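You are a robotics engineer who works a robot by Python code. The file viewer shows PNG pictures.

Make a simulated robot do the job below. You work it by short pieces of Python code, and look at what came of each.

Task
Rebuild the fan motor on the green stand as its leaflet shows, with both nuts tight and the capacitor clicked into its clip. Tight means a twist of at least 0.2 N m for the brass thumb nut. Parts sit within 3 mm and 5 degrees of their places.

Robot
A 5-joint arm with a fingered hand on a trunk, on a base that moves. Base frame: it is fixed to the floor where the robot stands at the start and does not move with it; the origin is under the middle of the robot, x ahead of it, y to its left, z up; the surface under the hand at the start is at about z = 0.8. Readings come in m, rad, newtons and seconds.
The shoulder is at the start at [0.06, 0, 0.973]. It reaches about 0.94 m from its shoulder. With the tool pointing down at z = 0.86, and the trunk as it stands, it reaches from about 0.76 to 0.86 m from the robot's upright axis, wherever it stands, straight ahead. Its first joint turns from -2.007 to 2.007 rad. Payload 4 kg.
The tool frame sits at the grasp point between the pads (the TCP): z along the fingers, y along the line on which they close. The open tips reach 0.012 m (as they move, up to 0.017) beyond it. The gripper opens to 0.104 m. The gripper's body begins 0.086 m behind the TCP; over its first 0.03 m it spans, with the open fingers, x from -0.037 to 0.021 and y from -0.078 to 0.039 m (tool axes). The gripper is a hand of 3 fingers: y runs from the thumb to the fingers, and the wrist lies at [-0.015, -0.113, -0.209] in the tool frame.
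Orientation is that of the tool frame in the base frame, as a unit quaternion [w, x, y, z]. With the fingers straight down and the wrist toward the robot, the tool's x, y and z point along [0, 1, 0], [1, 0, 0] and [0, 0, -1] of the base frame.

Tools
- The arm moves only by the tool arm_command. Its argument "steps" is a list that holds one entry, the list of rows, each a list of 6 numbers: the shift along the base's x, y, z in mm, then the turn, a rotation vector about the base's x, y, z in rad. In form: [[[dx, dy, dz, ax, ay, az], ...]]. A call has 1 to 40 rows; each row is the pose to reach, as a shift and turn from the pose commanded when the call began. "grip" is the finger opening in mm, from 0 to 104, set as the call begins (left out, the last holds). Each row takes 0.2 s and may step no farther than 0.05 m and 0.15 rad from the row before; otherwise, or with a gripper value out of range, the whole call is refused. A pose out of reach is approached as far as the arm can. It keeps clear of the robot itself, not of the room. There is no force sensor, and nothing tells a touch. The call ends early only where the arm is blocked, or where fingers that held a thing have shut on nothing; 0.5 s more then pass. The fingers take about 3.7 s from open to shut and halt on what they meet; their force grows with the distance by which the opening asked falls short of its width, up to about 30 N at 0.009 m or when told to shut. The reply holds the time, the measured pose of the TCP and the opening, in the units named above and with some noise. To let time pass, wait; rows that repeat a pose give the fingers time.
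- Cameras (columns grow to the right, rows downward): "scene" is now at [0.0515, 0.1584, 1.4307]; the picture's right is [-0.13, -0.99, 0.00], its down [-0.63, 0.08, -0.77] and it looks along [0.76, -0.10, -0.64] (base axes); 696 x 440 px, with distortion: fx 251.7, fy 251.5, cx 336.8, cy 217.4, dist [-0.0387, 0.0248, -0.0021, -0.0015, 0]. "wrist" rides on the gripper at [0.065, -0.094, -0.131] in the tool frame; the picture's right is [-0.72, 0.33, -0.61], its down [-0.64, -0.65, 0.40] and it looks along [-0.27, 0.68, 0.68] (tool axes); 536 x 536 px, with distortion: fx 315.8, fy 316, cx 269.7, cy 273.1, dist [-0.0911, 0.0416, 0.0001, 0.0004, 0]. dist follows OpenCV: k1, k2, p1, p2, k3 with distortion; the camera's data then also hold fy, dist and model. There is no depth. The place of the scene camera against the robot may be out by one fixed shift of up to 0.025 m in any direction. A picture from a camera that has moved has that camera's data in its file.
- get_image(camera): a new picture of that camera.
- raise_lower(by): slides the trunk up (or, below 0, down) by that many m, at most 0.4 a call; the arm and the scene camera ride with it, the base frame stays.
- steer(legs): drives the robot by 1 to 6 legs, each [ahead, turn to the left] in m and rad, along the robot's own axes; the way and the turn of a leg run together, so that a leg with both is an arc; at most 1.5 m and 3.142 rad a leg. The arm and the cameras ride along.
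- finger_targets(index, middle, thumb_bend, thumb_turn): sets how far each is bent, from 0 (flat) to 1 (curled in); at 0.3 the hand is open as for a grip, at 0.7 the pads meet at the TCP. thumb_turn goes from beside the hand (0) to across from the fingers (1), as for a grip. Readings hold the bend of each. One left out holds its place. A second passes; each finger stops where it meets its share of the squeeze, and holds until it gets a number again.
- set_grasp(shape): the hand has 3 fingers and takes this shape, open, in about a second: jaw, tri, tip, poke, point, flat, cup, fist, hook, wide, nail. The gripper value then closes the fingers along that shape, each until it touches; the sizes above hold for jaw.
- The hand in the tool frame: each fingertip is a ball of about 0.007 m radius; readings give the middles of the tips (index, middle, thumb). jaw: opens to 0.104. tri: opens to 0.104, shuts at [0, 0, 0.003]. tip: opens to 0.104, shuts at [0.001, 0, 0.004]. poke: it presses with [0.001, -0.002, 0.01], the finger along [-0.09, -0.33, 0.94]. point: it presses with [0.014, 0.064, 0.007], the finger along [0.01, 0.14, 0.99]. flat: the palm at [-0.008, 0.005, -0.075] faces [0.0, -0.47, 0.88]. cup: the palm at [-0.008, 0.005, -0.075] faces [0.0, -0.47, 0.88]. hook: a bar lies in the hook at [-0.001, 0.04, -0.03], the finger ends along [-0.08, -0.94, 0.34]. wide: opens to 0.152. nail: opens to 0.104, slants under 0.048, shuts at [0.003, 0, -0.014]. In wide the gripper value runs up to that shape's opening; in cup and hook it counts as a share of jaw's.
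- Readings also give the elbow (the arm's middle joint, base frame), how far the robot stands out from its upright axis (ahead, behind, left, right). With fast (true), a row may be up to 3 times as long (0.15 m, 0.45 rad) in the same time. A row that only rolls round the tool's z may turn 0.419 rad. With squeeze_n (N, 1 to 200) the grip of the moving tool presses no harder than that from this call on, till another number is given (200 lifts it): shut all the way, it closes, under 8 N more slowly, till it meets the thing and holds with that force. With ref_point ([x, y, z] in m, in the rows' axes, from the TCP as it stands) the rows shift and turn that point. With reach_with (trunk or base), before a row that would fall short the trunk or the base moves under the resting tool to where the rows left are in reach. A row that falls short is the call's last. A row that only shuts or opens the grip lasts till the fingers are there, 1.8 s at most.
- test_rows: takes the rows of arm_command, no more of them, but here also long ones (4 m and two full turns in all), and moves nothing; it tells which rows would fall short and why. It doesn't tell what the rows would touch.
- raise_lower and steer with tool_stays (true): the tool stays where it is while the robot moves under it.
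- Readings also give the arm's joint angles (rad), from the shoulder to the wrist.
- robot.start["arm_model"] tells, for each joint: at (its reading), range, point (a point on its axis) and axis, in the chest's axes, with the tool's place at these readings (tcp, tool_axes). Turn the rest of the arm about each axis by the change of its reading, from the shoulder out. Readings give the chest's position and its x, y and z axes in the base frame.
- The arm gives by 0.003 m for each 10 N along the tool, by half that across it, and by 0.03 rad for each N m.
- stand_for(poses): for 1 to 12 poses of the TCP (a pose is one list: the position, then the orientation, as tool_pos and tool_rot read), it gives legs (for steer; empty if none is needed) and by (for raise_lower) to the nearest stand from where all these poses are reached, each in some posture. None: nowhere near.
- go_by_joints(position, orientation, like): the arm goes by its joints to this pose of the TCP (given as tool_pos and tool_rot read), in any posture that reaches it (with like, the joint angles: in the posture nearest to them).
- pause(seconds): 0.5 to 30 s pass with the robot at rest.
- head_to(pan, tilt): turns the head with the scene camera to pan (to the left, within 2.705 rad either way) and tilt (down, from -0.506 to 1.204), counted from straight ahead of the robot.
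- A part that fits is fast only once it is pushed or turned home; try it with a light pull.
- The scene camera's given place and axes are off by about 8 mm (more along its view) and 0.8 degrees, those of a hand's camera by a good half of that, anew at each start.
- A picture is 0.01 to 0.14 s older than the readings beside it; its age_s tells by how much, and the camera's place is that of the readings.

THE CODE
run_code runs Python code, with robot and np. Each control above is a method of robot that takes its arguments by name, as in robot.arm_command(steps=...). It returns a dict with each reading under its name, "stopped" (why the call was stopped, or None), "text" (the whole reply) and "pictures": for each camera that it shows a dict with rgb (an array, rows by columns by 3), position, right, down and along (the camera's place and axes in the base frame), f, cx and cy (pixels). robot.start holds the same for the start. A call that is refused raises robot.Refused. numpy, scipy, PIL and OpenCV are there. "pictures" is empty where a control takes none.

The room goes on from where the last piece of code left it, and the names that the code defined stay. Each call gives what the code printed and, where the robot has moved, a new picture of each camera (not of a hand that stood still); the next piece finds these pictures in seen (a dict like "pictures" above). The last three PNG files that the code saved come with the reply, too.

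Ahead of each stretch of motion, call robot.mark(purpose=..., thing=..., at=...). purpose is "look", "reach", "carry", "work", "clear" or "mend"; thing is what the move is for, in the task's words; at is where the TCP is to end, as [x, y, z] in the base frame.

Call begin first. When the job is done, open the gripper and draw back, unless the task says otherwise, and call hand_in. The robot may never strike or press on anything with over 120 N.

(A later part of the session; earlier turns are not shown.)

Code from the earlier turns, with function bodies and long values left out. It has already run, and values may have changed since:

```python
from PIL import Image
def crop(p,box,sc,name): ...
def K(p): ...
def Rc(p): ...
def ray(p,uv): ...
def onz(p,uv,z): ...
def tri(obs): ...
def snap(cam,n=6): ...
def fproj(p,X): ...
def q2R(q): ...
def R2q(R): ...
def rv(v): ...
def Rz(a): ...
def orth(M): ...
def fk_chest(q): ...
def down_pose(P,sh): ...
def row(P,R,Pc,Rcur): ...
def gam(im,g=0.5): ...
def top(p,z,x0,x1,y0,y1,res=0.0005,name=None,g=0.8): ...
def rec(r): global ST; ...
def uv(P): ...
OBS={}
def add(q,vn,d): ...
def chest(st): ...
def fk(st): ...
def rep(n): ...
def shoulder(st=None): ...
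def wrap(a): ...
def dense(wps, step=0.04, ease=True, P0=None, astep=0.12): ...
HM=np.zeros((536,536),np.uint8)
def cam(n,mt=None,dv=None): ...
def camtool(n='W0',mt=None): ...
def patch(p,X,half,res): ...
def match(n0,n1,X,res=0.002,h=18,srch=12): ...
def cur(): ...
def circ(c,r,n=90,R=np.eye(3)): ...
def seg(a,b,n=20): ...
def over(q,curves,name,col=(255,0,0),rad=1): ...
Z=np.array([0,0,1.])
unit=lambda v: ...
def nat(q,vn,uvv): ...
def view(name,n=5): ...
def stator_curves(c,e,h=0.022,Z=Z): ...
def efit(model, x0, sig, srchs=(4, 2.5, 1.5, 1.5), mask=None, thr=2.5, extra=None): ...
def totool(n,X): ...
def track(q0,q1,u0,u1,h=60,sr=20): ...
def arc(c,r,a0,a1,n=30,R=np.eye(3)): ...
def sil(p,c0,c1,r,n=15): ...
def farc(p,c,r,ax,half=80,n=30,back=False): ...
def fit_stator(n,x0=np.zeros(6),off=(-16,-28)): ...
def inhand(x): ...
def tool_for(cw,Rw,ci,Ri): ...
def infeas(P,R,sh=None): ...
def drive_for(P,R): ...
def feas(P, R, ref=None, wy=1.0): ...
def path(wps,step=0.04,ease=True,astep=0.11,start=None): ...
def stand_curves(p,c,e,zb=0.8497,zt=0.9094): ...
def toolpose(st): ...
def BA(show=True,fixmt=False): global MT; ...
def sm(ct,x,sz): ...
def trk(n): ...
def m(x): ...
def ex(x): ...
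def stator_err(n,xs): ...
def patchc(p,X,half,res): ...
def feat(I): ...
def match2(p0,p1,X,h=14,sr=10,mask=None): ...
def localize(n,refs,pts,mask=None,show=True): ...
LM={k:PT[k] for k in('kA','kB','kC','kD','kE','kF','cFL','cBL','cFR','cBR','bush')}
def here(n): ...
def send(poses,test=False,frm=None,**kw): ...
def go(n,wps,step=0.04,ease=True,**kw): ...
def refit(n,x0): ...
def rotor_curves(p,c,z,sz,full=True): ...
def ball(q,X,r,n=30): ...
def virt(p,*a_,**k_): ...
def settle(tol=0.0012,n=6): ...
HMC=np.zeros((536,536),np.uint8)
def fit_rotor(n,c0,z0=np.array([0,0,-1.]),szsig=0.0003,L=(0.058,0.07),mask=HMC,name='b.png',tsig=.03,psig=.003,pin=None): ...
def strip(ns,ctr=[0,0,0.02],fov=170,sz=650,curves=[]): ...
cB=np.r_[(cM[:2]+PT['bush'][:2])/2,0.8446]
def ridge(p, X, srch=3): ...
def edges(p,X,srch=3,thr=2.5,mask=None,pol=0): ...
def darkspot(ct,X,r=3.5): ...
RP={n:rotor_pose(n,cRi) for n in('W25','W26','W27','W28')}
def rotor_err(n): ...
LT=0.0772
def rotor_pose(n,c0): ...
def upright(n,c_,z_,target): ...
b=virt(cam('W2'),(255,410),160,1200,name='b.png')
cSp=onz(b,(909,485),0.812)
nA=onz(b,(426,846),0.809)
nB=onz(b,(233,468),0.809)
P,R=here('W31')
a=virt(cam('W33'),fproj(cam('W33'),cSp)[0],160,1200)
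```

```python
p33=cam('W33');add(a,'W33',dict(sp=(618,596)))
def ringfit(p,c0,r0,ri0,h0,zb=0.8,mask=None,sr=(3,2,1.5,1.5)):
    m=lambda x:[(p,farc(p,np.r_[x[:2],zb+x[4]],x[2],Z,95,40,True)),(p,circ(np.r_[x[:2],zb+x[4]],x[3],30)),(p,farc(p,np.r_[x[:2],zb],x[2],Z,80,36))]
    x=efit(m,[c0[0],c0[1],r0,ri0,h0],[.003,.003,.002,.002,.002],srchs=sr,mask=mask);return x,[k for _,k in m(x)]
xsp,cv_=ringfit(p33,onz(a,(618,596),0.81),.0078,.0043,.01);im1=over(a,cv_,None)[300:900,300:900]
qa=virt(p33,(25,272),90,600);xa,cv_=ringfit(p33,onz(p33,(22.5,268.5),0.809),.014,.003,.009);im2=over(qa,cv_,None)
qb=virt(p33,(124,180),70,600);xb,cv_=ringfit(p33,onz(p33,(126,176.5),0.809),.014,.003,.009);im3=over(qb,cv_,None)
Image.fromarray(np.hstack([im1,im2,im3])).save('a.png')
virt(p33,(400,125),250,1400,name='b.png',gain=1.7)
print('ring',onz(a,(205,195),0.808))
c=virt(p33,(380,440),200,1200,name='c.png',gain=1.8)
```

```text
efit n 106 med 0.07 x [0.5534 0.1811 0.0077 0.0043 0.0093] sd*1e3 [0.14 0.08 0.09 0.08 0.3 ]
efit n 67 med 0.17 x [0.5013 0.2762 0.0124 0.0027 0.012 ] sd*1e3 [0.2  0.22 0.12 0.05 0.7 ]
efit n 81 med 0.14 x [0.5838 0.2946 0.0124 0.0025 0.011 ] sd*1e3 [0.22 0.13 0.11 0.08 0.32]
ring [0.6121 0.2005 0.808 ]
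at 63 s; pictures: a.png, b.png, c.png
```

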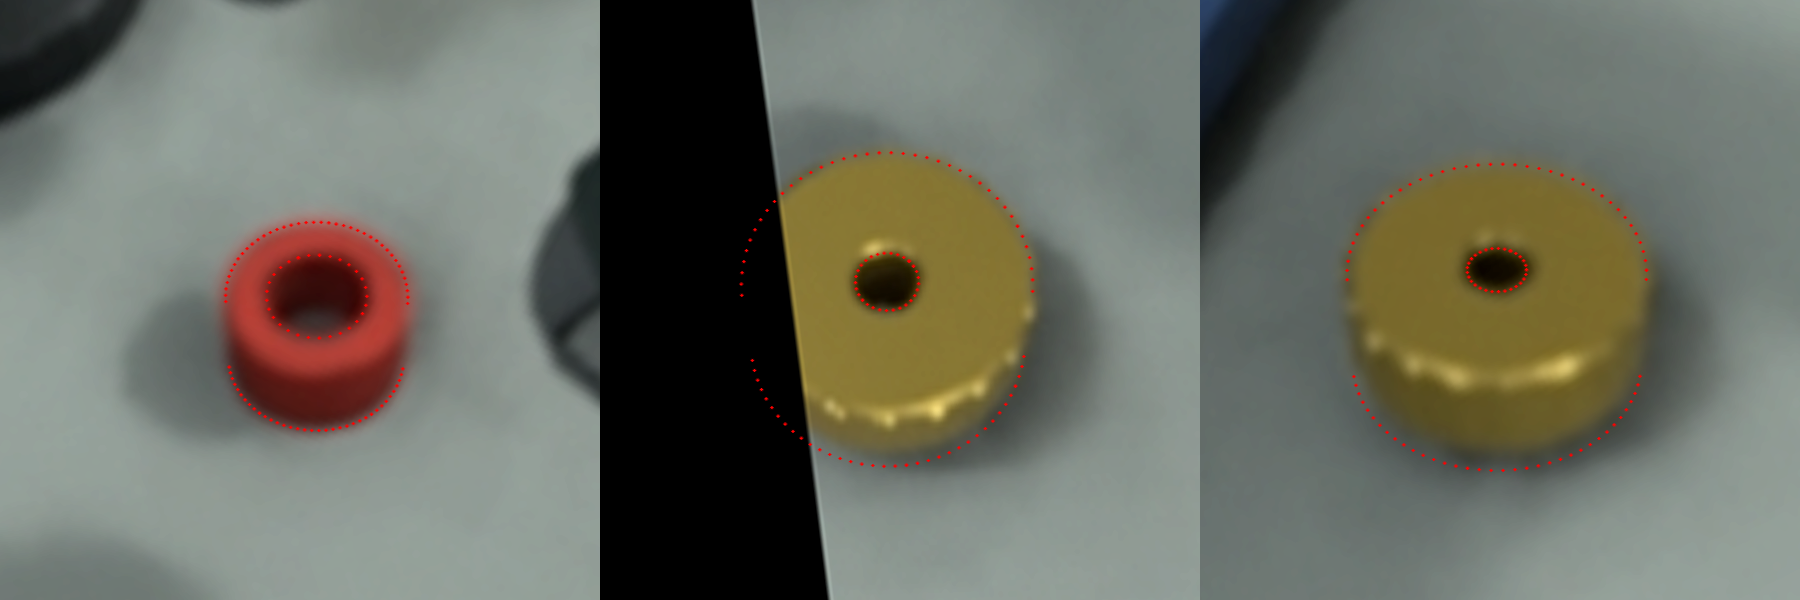

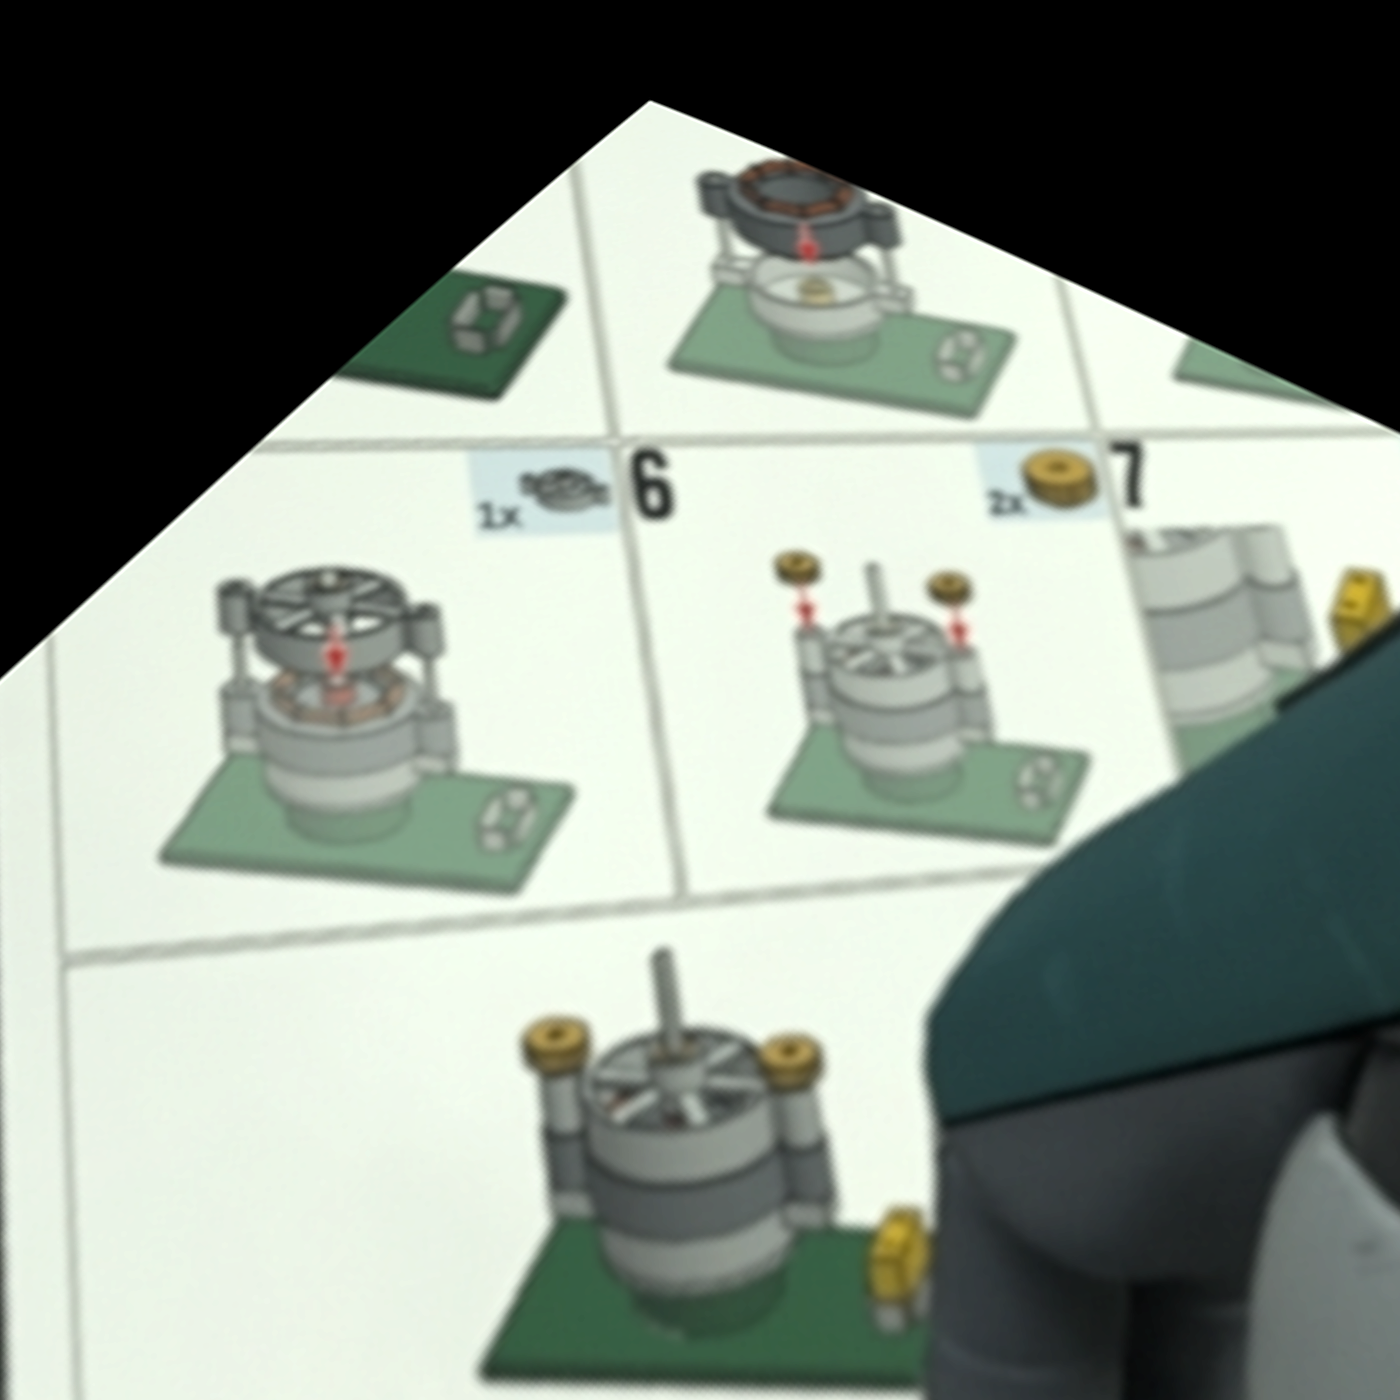

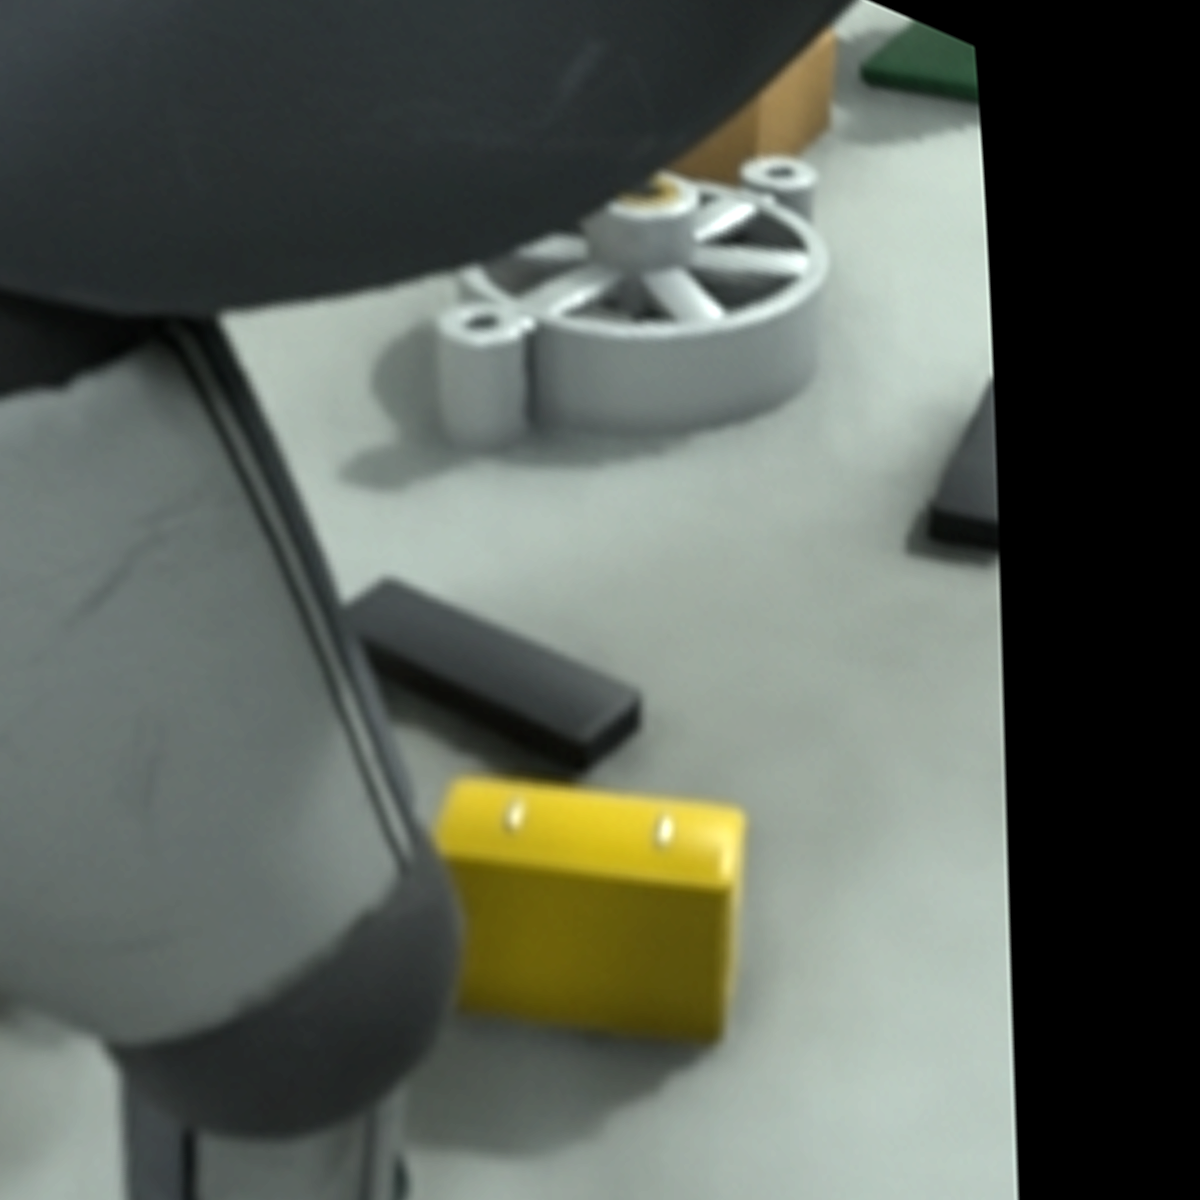

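```python
add(c,'W33',dict(cvL=(480,322),cvR=(780,173)))
cSp=np.r_[xsp[:2],0.8095];Rr=down_pose(cSp,shoulder())[0]
g=cSp+Rr[:,0]*0.0022-Rr[:,1]*0.0012;g[2]=0.8112
go('W33',[g+0.015*Z,g],0.012,grip=24)
view('W34',6);print(ST['fingertips'],totool('W34',cSp))
a=virt(cam('W34'),fproj(cam('W34'),cSp)[0],140,1100)
over(a,[circ(cSp,.0078),circ(cSp,.0045,20),circ(cSp-.0095*Z,.0078)],'a.png');
```

```text
t 64.9 stop None pos [0.5529, 0.1828, 0.8118] rot [-0.001, 0.649, 0.761, 0.001] w 0.0263 base [-0.0181, 0.1356, -1.447] chest [-0.0164, 0.1353, 1.0496] q [-1.607, 0.646, 0.0, 1.922, 0.0, -0.072, 0.002]
  err [ 0.8578 -0.6545 -0.2992] [ 0.0017  0.0004 -0.0043] bend [0.61, 0.61, 0.6, 1.0]
[[0.0058, 0.0195, 0.0038], [-0.0111, 0.0195, 0.0036], [-0.0004, -0.0206, 0.003]] [-0.0014  0.0005  0.0014]
at 65 s; pictures: scene, wrist, a.png
```

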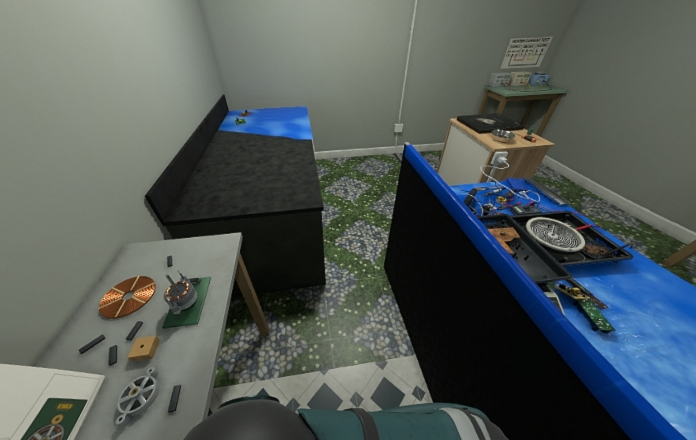

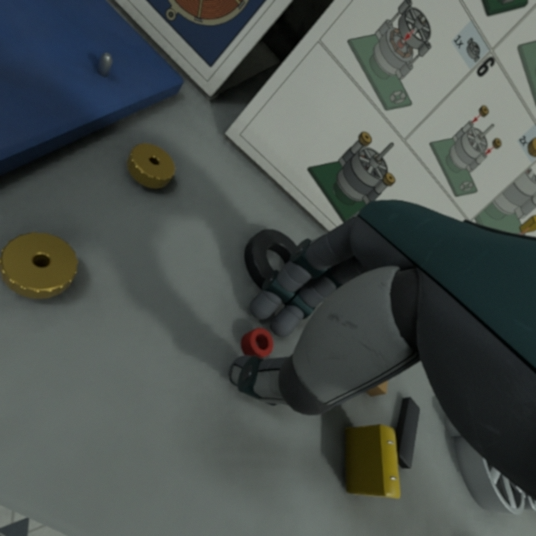

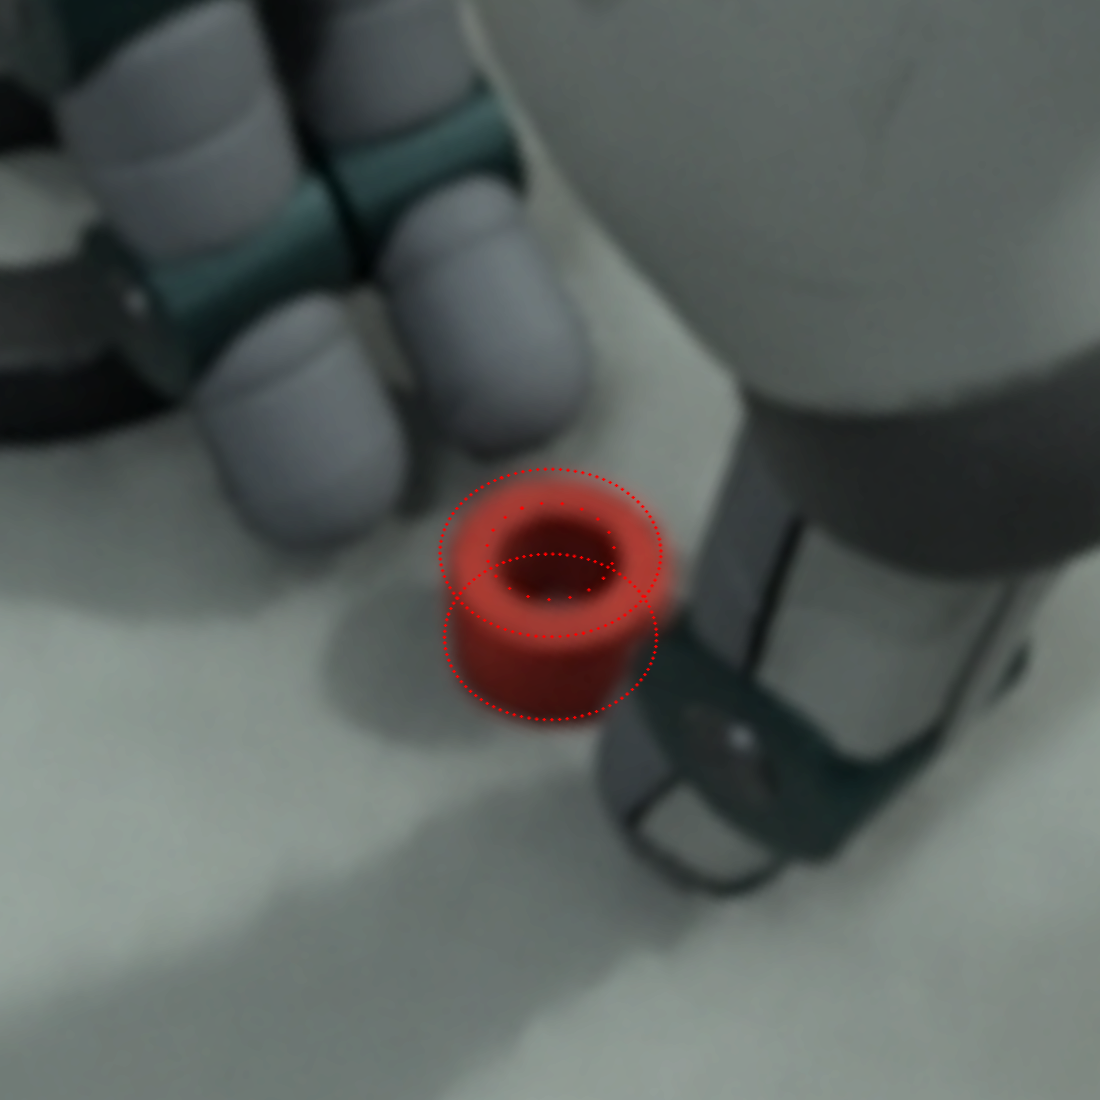

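```python
add(a,'W34',dict(sp=(560,560)))
P,R=here('W34');go('W34',[(P-0.0012*Z-R[:,1]*0.0008,R)],grip=0,squeeze_n=5)
settle()
view('W35',6)
strip(['W34','W35'],ctr=[0,0,0.004],fov=100,sz=800);
```

```text
t 65.5 stop None pos [0.5519, 0.1842, 0.8114] rot [-0.001, 0.649, 0.761, 0.001] w 0.0167 base [-0.0181, 0.1356, -1.447] chest [-0.0172, 0.1368, 1.05] q [-1.607, 0.646, 0.0, 1.923, 0.0, -0.073, 0.003]
  err [-0.2084  1.5696  1.1402] [ 0.0001 -0.0002 -0.0008] bend [0.64, 0.66, 0.63, 1.0]
settled t 67.1 0.0087 [[0.006, 0.011, 0.0042], [-0.0102, 0.0079, 0.0039], [-0.0001, -0.0139, 0.0023]] [0.68, 0.69, 0.65, 1.0]
at 67 s; pictures: scene, wrist, a.png
```

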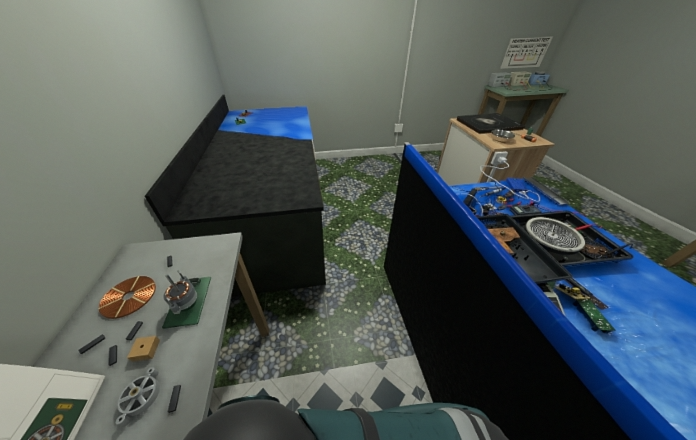

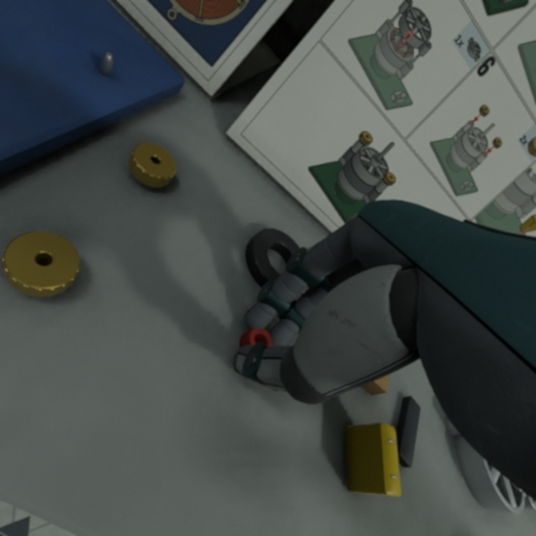

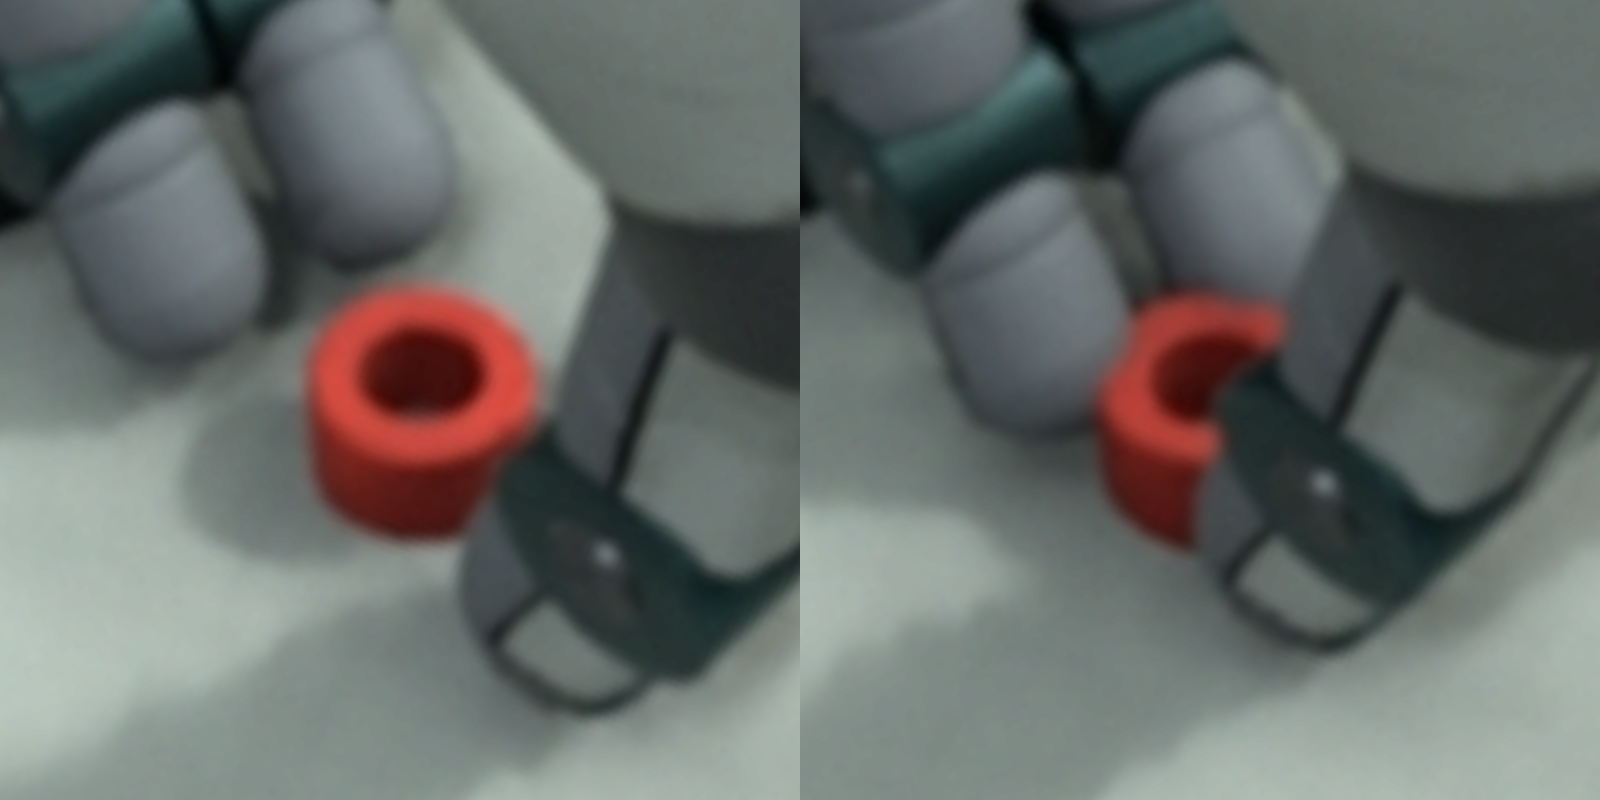

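```python
robot.mark(purpose='carry',thing='red spacer',at=[cB[0],cB[1],0.895])
P,R=here('W35');go('W35',[(P+0.024*Z,R)],0.008,ease=False)
view('W36',6);print(ST['fingertips'])
strip(['W35','W36'],ctr=[0,0,0.004],fov=100,sz=800);
```

```text
t 68.3 stop None pos [0.5503, 0.1831, 0.8348] rot [-0.001, 0.649, 0.761, 0.001] w 0.0087 base [-0.0181, 0.1356, -1.447] chest [-0.0169, 0.1368, 1.05] q [-1.607, 0.59, 0.0, 1.93, 0.0, -0.026, 0.002]
  err [-1.1497 -0.6481 -0.2259] [-0.0001 -0.0013 -0.0002] bend [0.68, 0.69, 0.65, 1.0]
[[0.006, 0.011, 0.0042], [-0.0105, 0.0093, 0.0042], [-0.0001, -0.0139, 0.0023]]
at 68 s; pictures: scene, wrist, a.png
```

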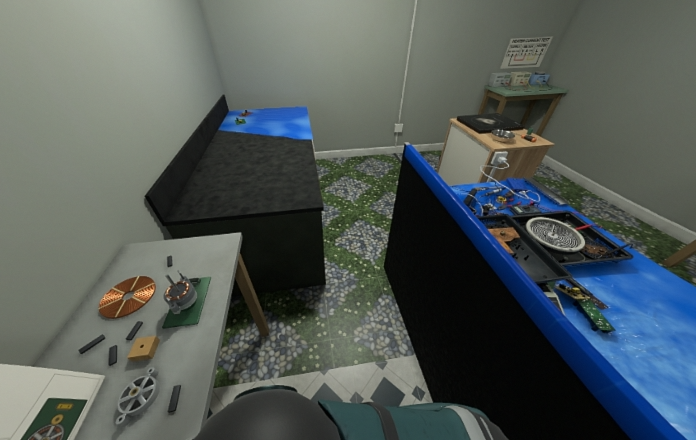

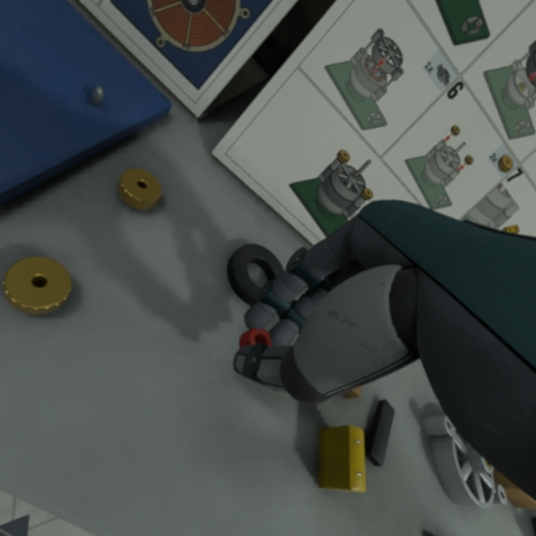

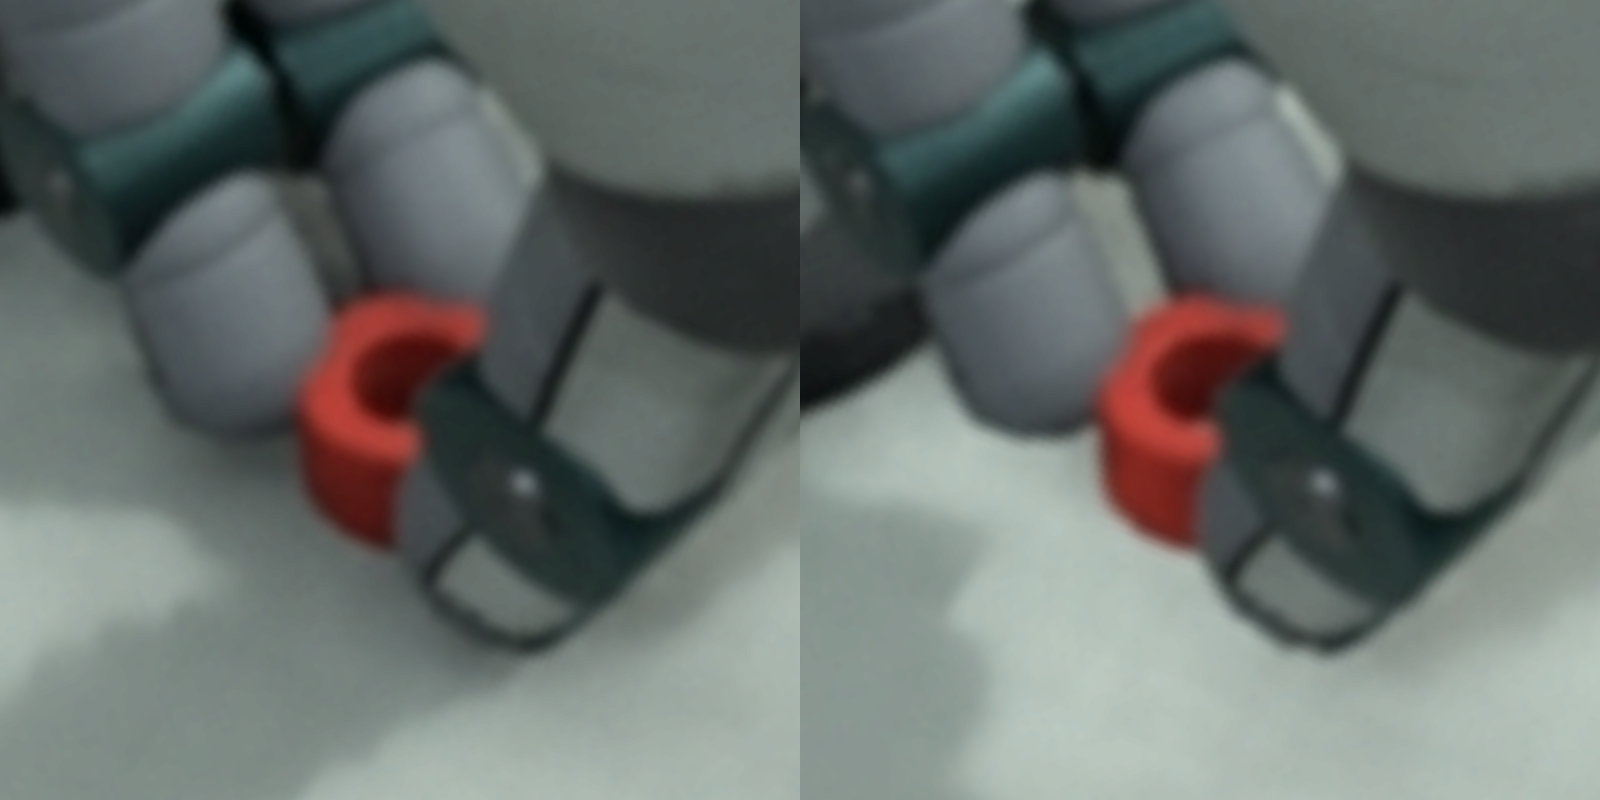

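```python
def spacer_pose(n,zt,c0=(-0.001,0),name=None):
    ct=camtool(n);v=unit((ct['position']-[0,0,zt])*[1,1,0]);up=-Z;R=np.array([v,np.cross(up,v),up]).T
    def m(x):
        c=np.array([x[0],x[1],zt]);u_=unit(np.array([x[2],x[3],-1]));Rr_=rv(np.cross(up,u_))@R
        return [(ct,k) for k in [arc(c,.0043,-200,-20,24,Rr_),arc(c-.0094*u_,.0077,-80,-15,12,Rr_),sil(ct,c-.001*u_,c-.008*u_,.0077,8)[1],arc(c,.0076,-80,-10,12,Rr_),arc(c,.0077,-175,-145,6,Rr_)]]
    x=efit(m,[c0[0],c0[1],0,0],[.003,.003,.03,.03],srchs=(3,2,1.5))
    if name:over(virt(ct,fproj(ct,[0,0,0.004])[0],70,800,up=-Z,gain=2),[k for _,k in m(x)],name)
    return np.array([x[0],x[1],zt]),unit(np.array([x[2],x[3],-1]))
print(tri([(cam(n),u_) for n,u_ in OBS['sp'].items()]))
ci,ui=spacer_pose('W36',0.0015,name='b.png')
print([np.linalg.norm((np.array(t)-ci)[:2]) for t in ST['fingertips']])
cTop=cB+(0.0283+LT)*Z;Rg=down_pose(cB,shoulder())[0];Pg=cTop+0.0095*Z-Rg@ci
go('W36',[[0.555,0.13,0.89],[0.61,-0.17,0.975],Pg+0.013*Z+[-0.003,0.012,0],Pg+0.009*Z],0.04)
view('W37',6);localize('W37',['W32','W16','W28'],LM,HMC);print(ST['fingertips'])
ci,ui=spacer_pose('W37',0.0015,ci)
def sp_err(n):
    p=cam(n);u_=p['R']@ui;e=p['P']+p['R']@ci-0.0095*u_-cTop;print('spacer bottom - shaft top',e*1000,'axis',u_);return e
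sp_err('W37')
a=virt(cam('W37'),fproj(cam('W37'),cTop)[0],140,1100);over(a,[circ(cTop,.002,12)]+sil(a,cB+0.0283*Z,cB+0.102*Z,.004),'a.png');
```

```text
(array([0.5542, 0.1809, 0.8079]), [array([-0.1,  1. ]), array([-0.3, -0.3]), array([-0.2, -1.6])])
efit n 56 med 0.17 x [-0.0006 -0.0007 -0.0334  0.0128] sd*1e3 [ 0.07  0.11 15.76 23.07]
[np.float64(0.013450343071422202), np.float64(0.014127667980871407), np.float64(0.013166982052086114)]
t 71.9 stop None pos [0.6428, -0.3112, 0.9697] rot [0.001, 0.874, 0.486, 0.001] w 0.0066 base [-0.0182, 0.1356, -1.447] chest [-0.0169, 0.1366, 1.05] q [-0.89, 0.915, 0.0, 0.897, 0.0, 0.682, -0.003]
  err [ 0.9702  0.5215 -1.0301] [-0.0019 -0.0011  0.0031] bend [0.68, 0.69, 0.67, 1.0]
W37 dv [ 0.02  0.25 -0.17 -0.17 -0.33 -0.51] 15 pts, med 0.07 bad []
[[0.006, 0.0097, 0.0041], [-0.0105, 0.0093, 0.0042], [-0.0001, -0.0139, 0.0023]]
efit n 56 med 0.18 x [-0.0005 -0.0013 -0.0643  0.0092] sd*1e3 [ 0.07  0.11 15.87 21.42]
spacer bottom - shaft top [0.7796 1.6595 7.8202] axis [-0.0274 -0.0573  0.998 ]
at 72 s; pictures: scene, wrist, b.png, a.png
```

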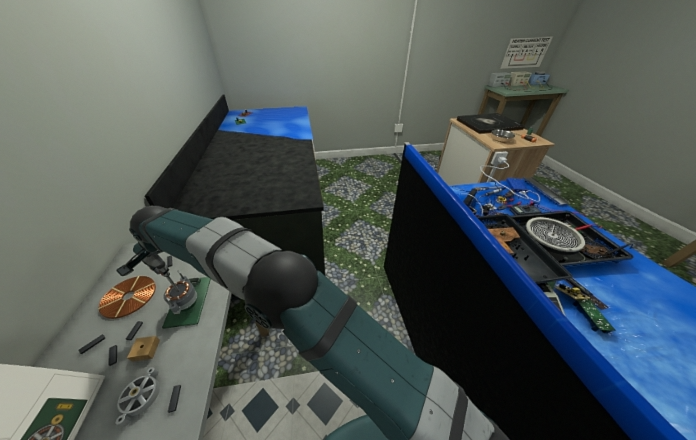

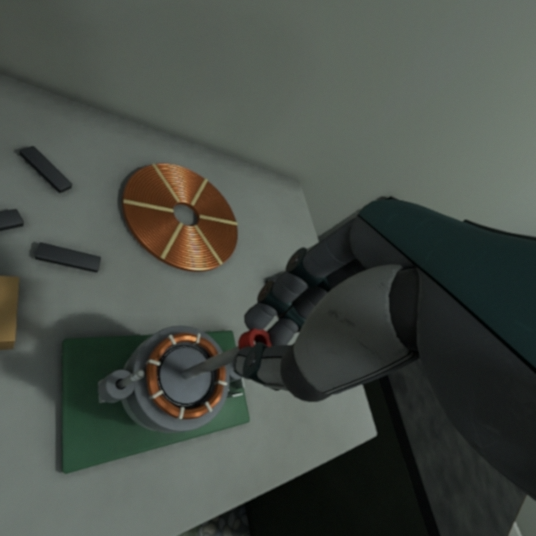

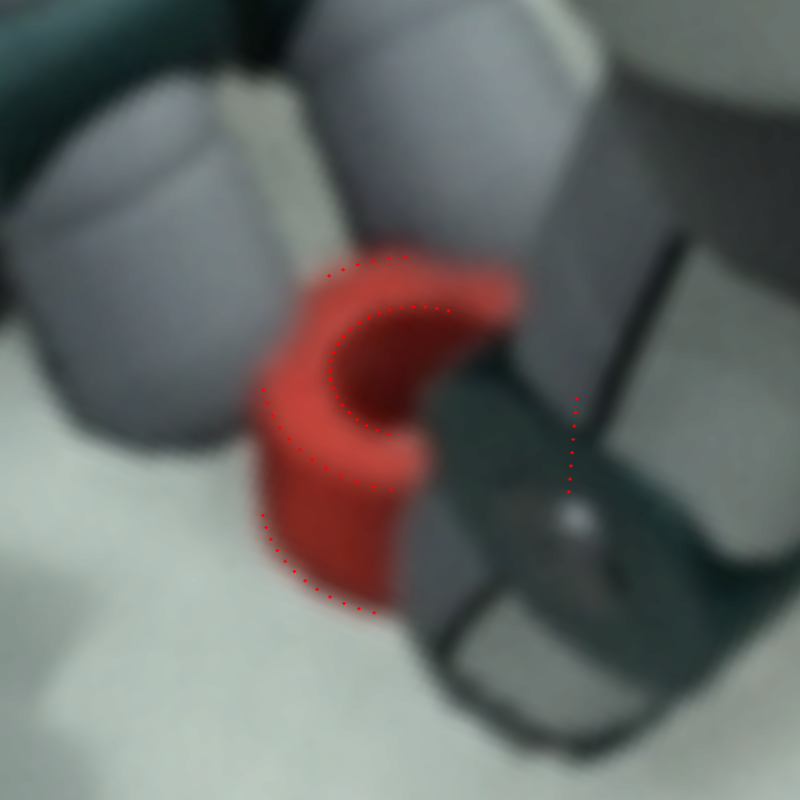

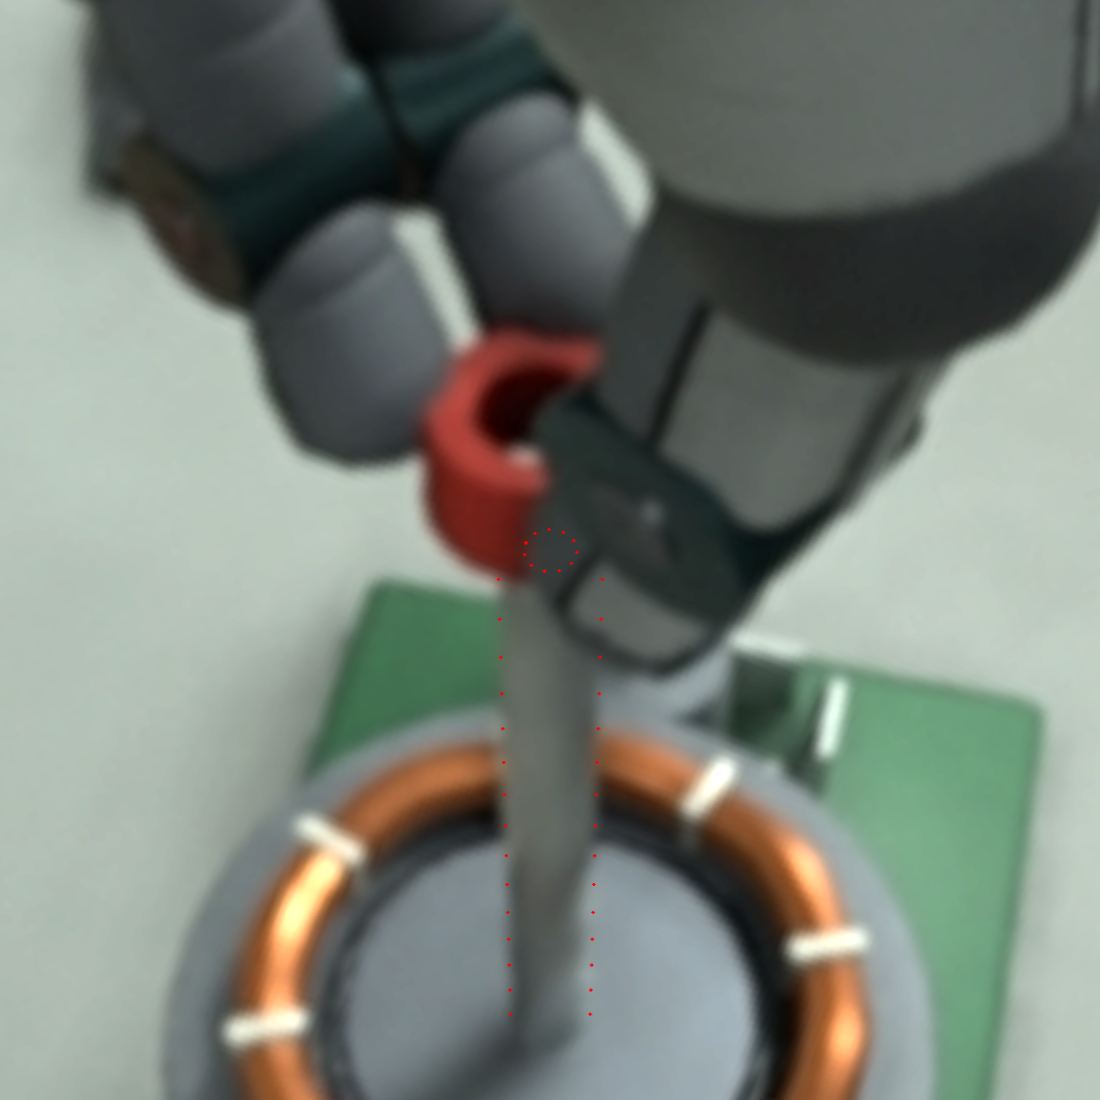

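```python
def spacer_pose(n,zt,c0=(-0.001,0),name=None):
    ct=camtool(n);v=unit((ct['position']-[0,0,zt])*[1,1,0]);up=-Z;R=np.array([v,np.cross(up,v),up]).T
    def m(x):
        c=np.array([x[0],x[1],zt]);u_=unit(np.array([x[2],x[3],-1]));Rr_=rv(np.cross(up,u_))@R
        return [(ct,k) for k in [arc(c,.0043,-200,-20,24,Rr_),arc(c-.0094*u_,.0077,-80,-15,12,Rr_),sil(ct,c-.001*u_,c-.008*u_,.0077,8)[0],arc(c,.0076,-80,-10,12,Rr_),arc(c,.0077,-175,-145,6,Rr_)]]
    x=efit(m,[c0[0],c0[1],0,0],[.003,.003,.03,.03],srchs=(3,2,1.5))
    return np.array([x[0],x[1],zt]),unit(np.array([x[2],x[3],-1]))
ci,ui=spacer_pose('W37',0.0017,ci);e=sp_err('W37')
P,R=here('W37');P1=P-e*[1,1,0]
go('W37',[(P1-0.003*Z,R),(P1-0.021*Z,R)],0.0035,ease=False)
view('W38',6);localize('W38',['W32','W37','W28'],LM,HMC);print(ST['fingertips']);sp_err('W38')
strip(['W37','W38'],ctr=[0,0,0.004],fov=100,sz=800);
```

```text
efit n 61 med 0.18 x [-0.0006 -0.0012 -0.0725 -0.0014] sd*1e3 [ 0.06  0.11 14.54 19.99]
spacer bottom - shaft top [0.9716 1.5306 7.6257] axis [-0.0408 -0.0586  0.9974]
t 73.8 stop None pos [0.641, -0.3117, 0.9494] rot [0.003, 0.874, 0.485, 0.0] w 0.0101 base [-0.0182, 0.1356, -1.447] chest [-0.0169, 0.1368, 1.05] q [-0.887, 0.925, 0.0, 0.935, 0.0, 0.632, -0.005]
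  err [-0.801   0.3187  1.2472] [-0.002  -0.001  -0.0004] bend [0.68, 0.69, 0.65, 1.0]
W38 dv [ 0.38 -0.03  0.11 -0.34 -0.7   0.98] 15 pts, med 0.13 bad []
[[0.0073, 0.0098, 0.0037], [-0.011, 0.0082, 0.0037], [0.0005, -0.0137, 0.0019]]
spacer bottom - shaft top [ -0.4046   0.25   -12.0235] axis [-0.042  -0.0555  0.9976]
at 74 s; pictures: scene, wrist, a.png
```

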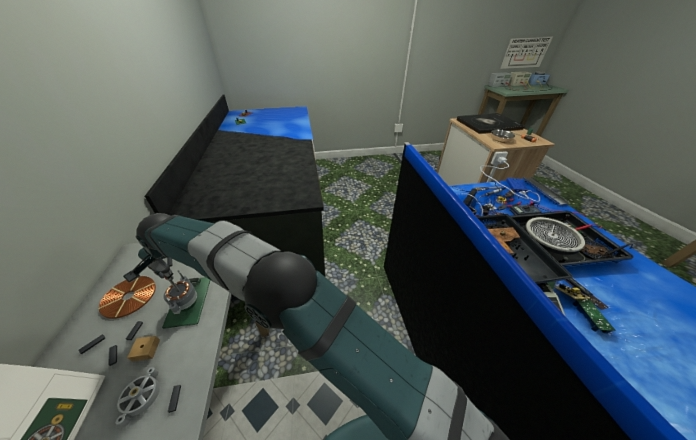

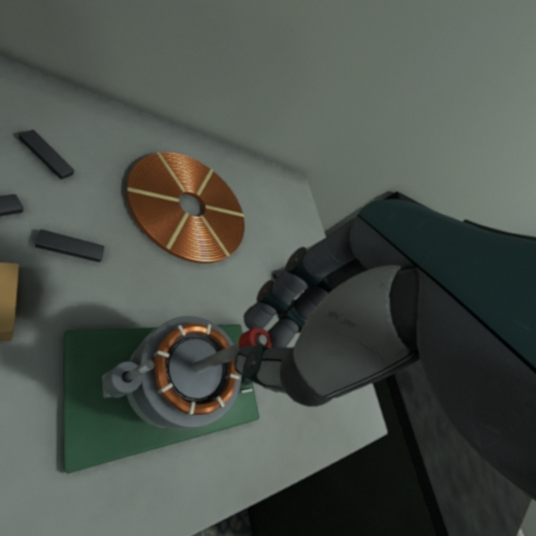

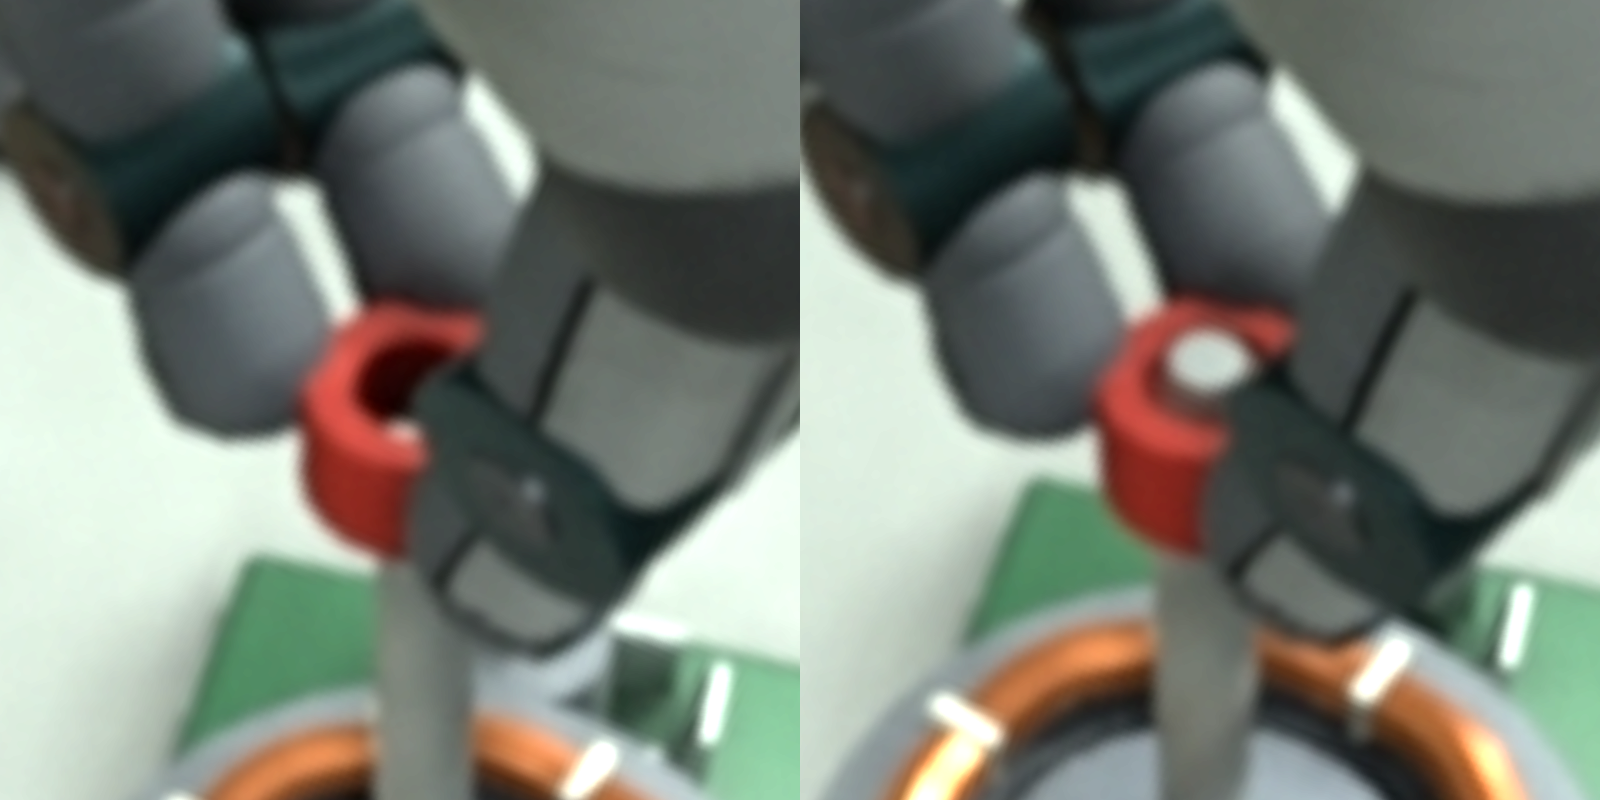

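```python
P,R=here('W38');go('W38',[(np.r_[P[:2]+[0.0003,0],0.894],R)],0.010)
view('W39',4);print(ST['fingertips'])
strip(['W38','W39'],ctr=[0,0,0.004],fov=150,sz=800);
```

```text
t 75.7 stop None pos [0.6415, -0.3116, 0.8944] rot [0.003, 0.874, 0.486, 0.0] w 0.0084 base [-0.0182, 0.1356, -1.447] chest [-0.0168, 0.1368, 1.05] q [-0.888, 0.983, 0.0, 0.986, 0.0, 0.522, -0.005]
  err [0.0494 0.2274 0.148 ] [-0.0004  0.0004 -0.0001] bend [0.68, 0.7, 0.65, 1.0]
[[0.006, 0.01, 0.0044], [-0.011, 0.0082, 0.0037], [-0.0003, -0.0146, 0.0036]]
at 76 s; pictures: scene, wrist, a.png
```

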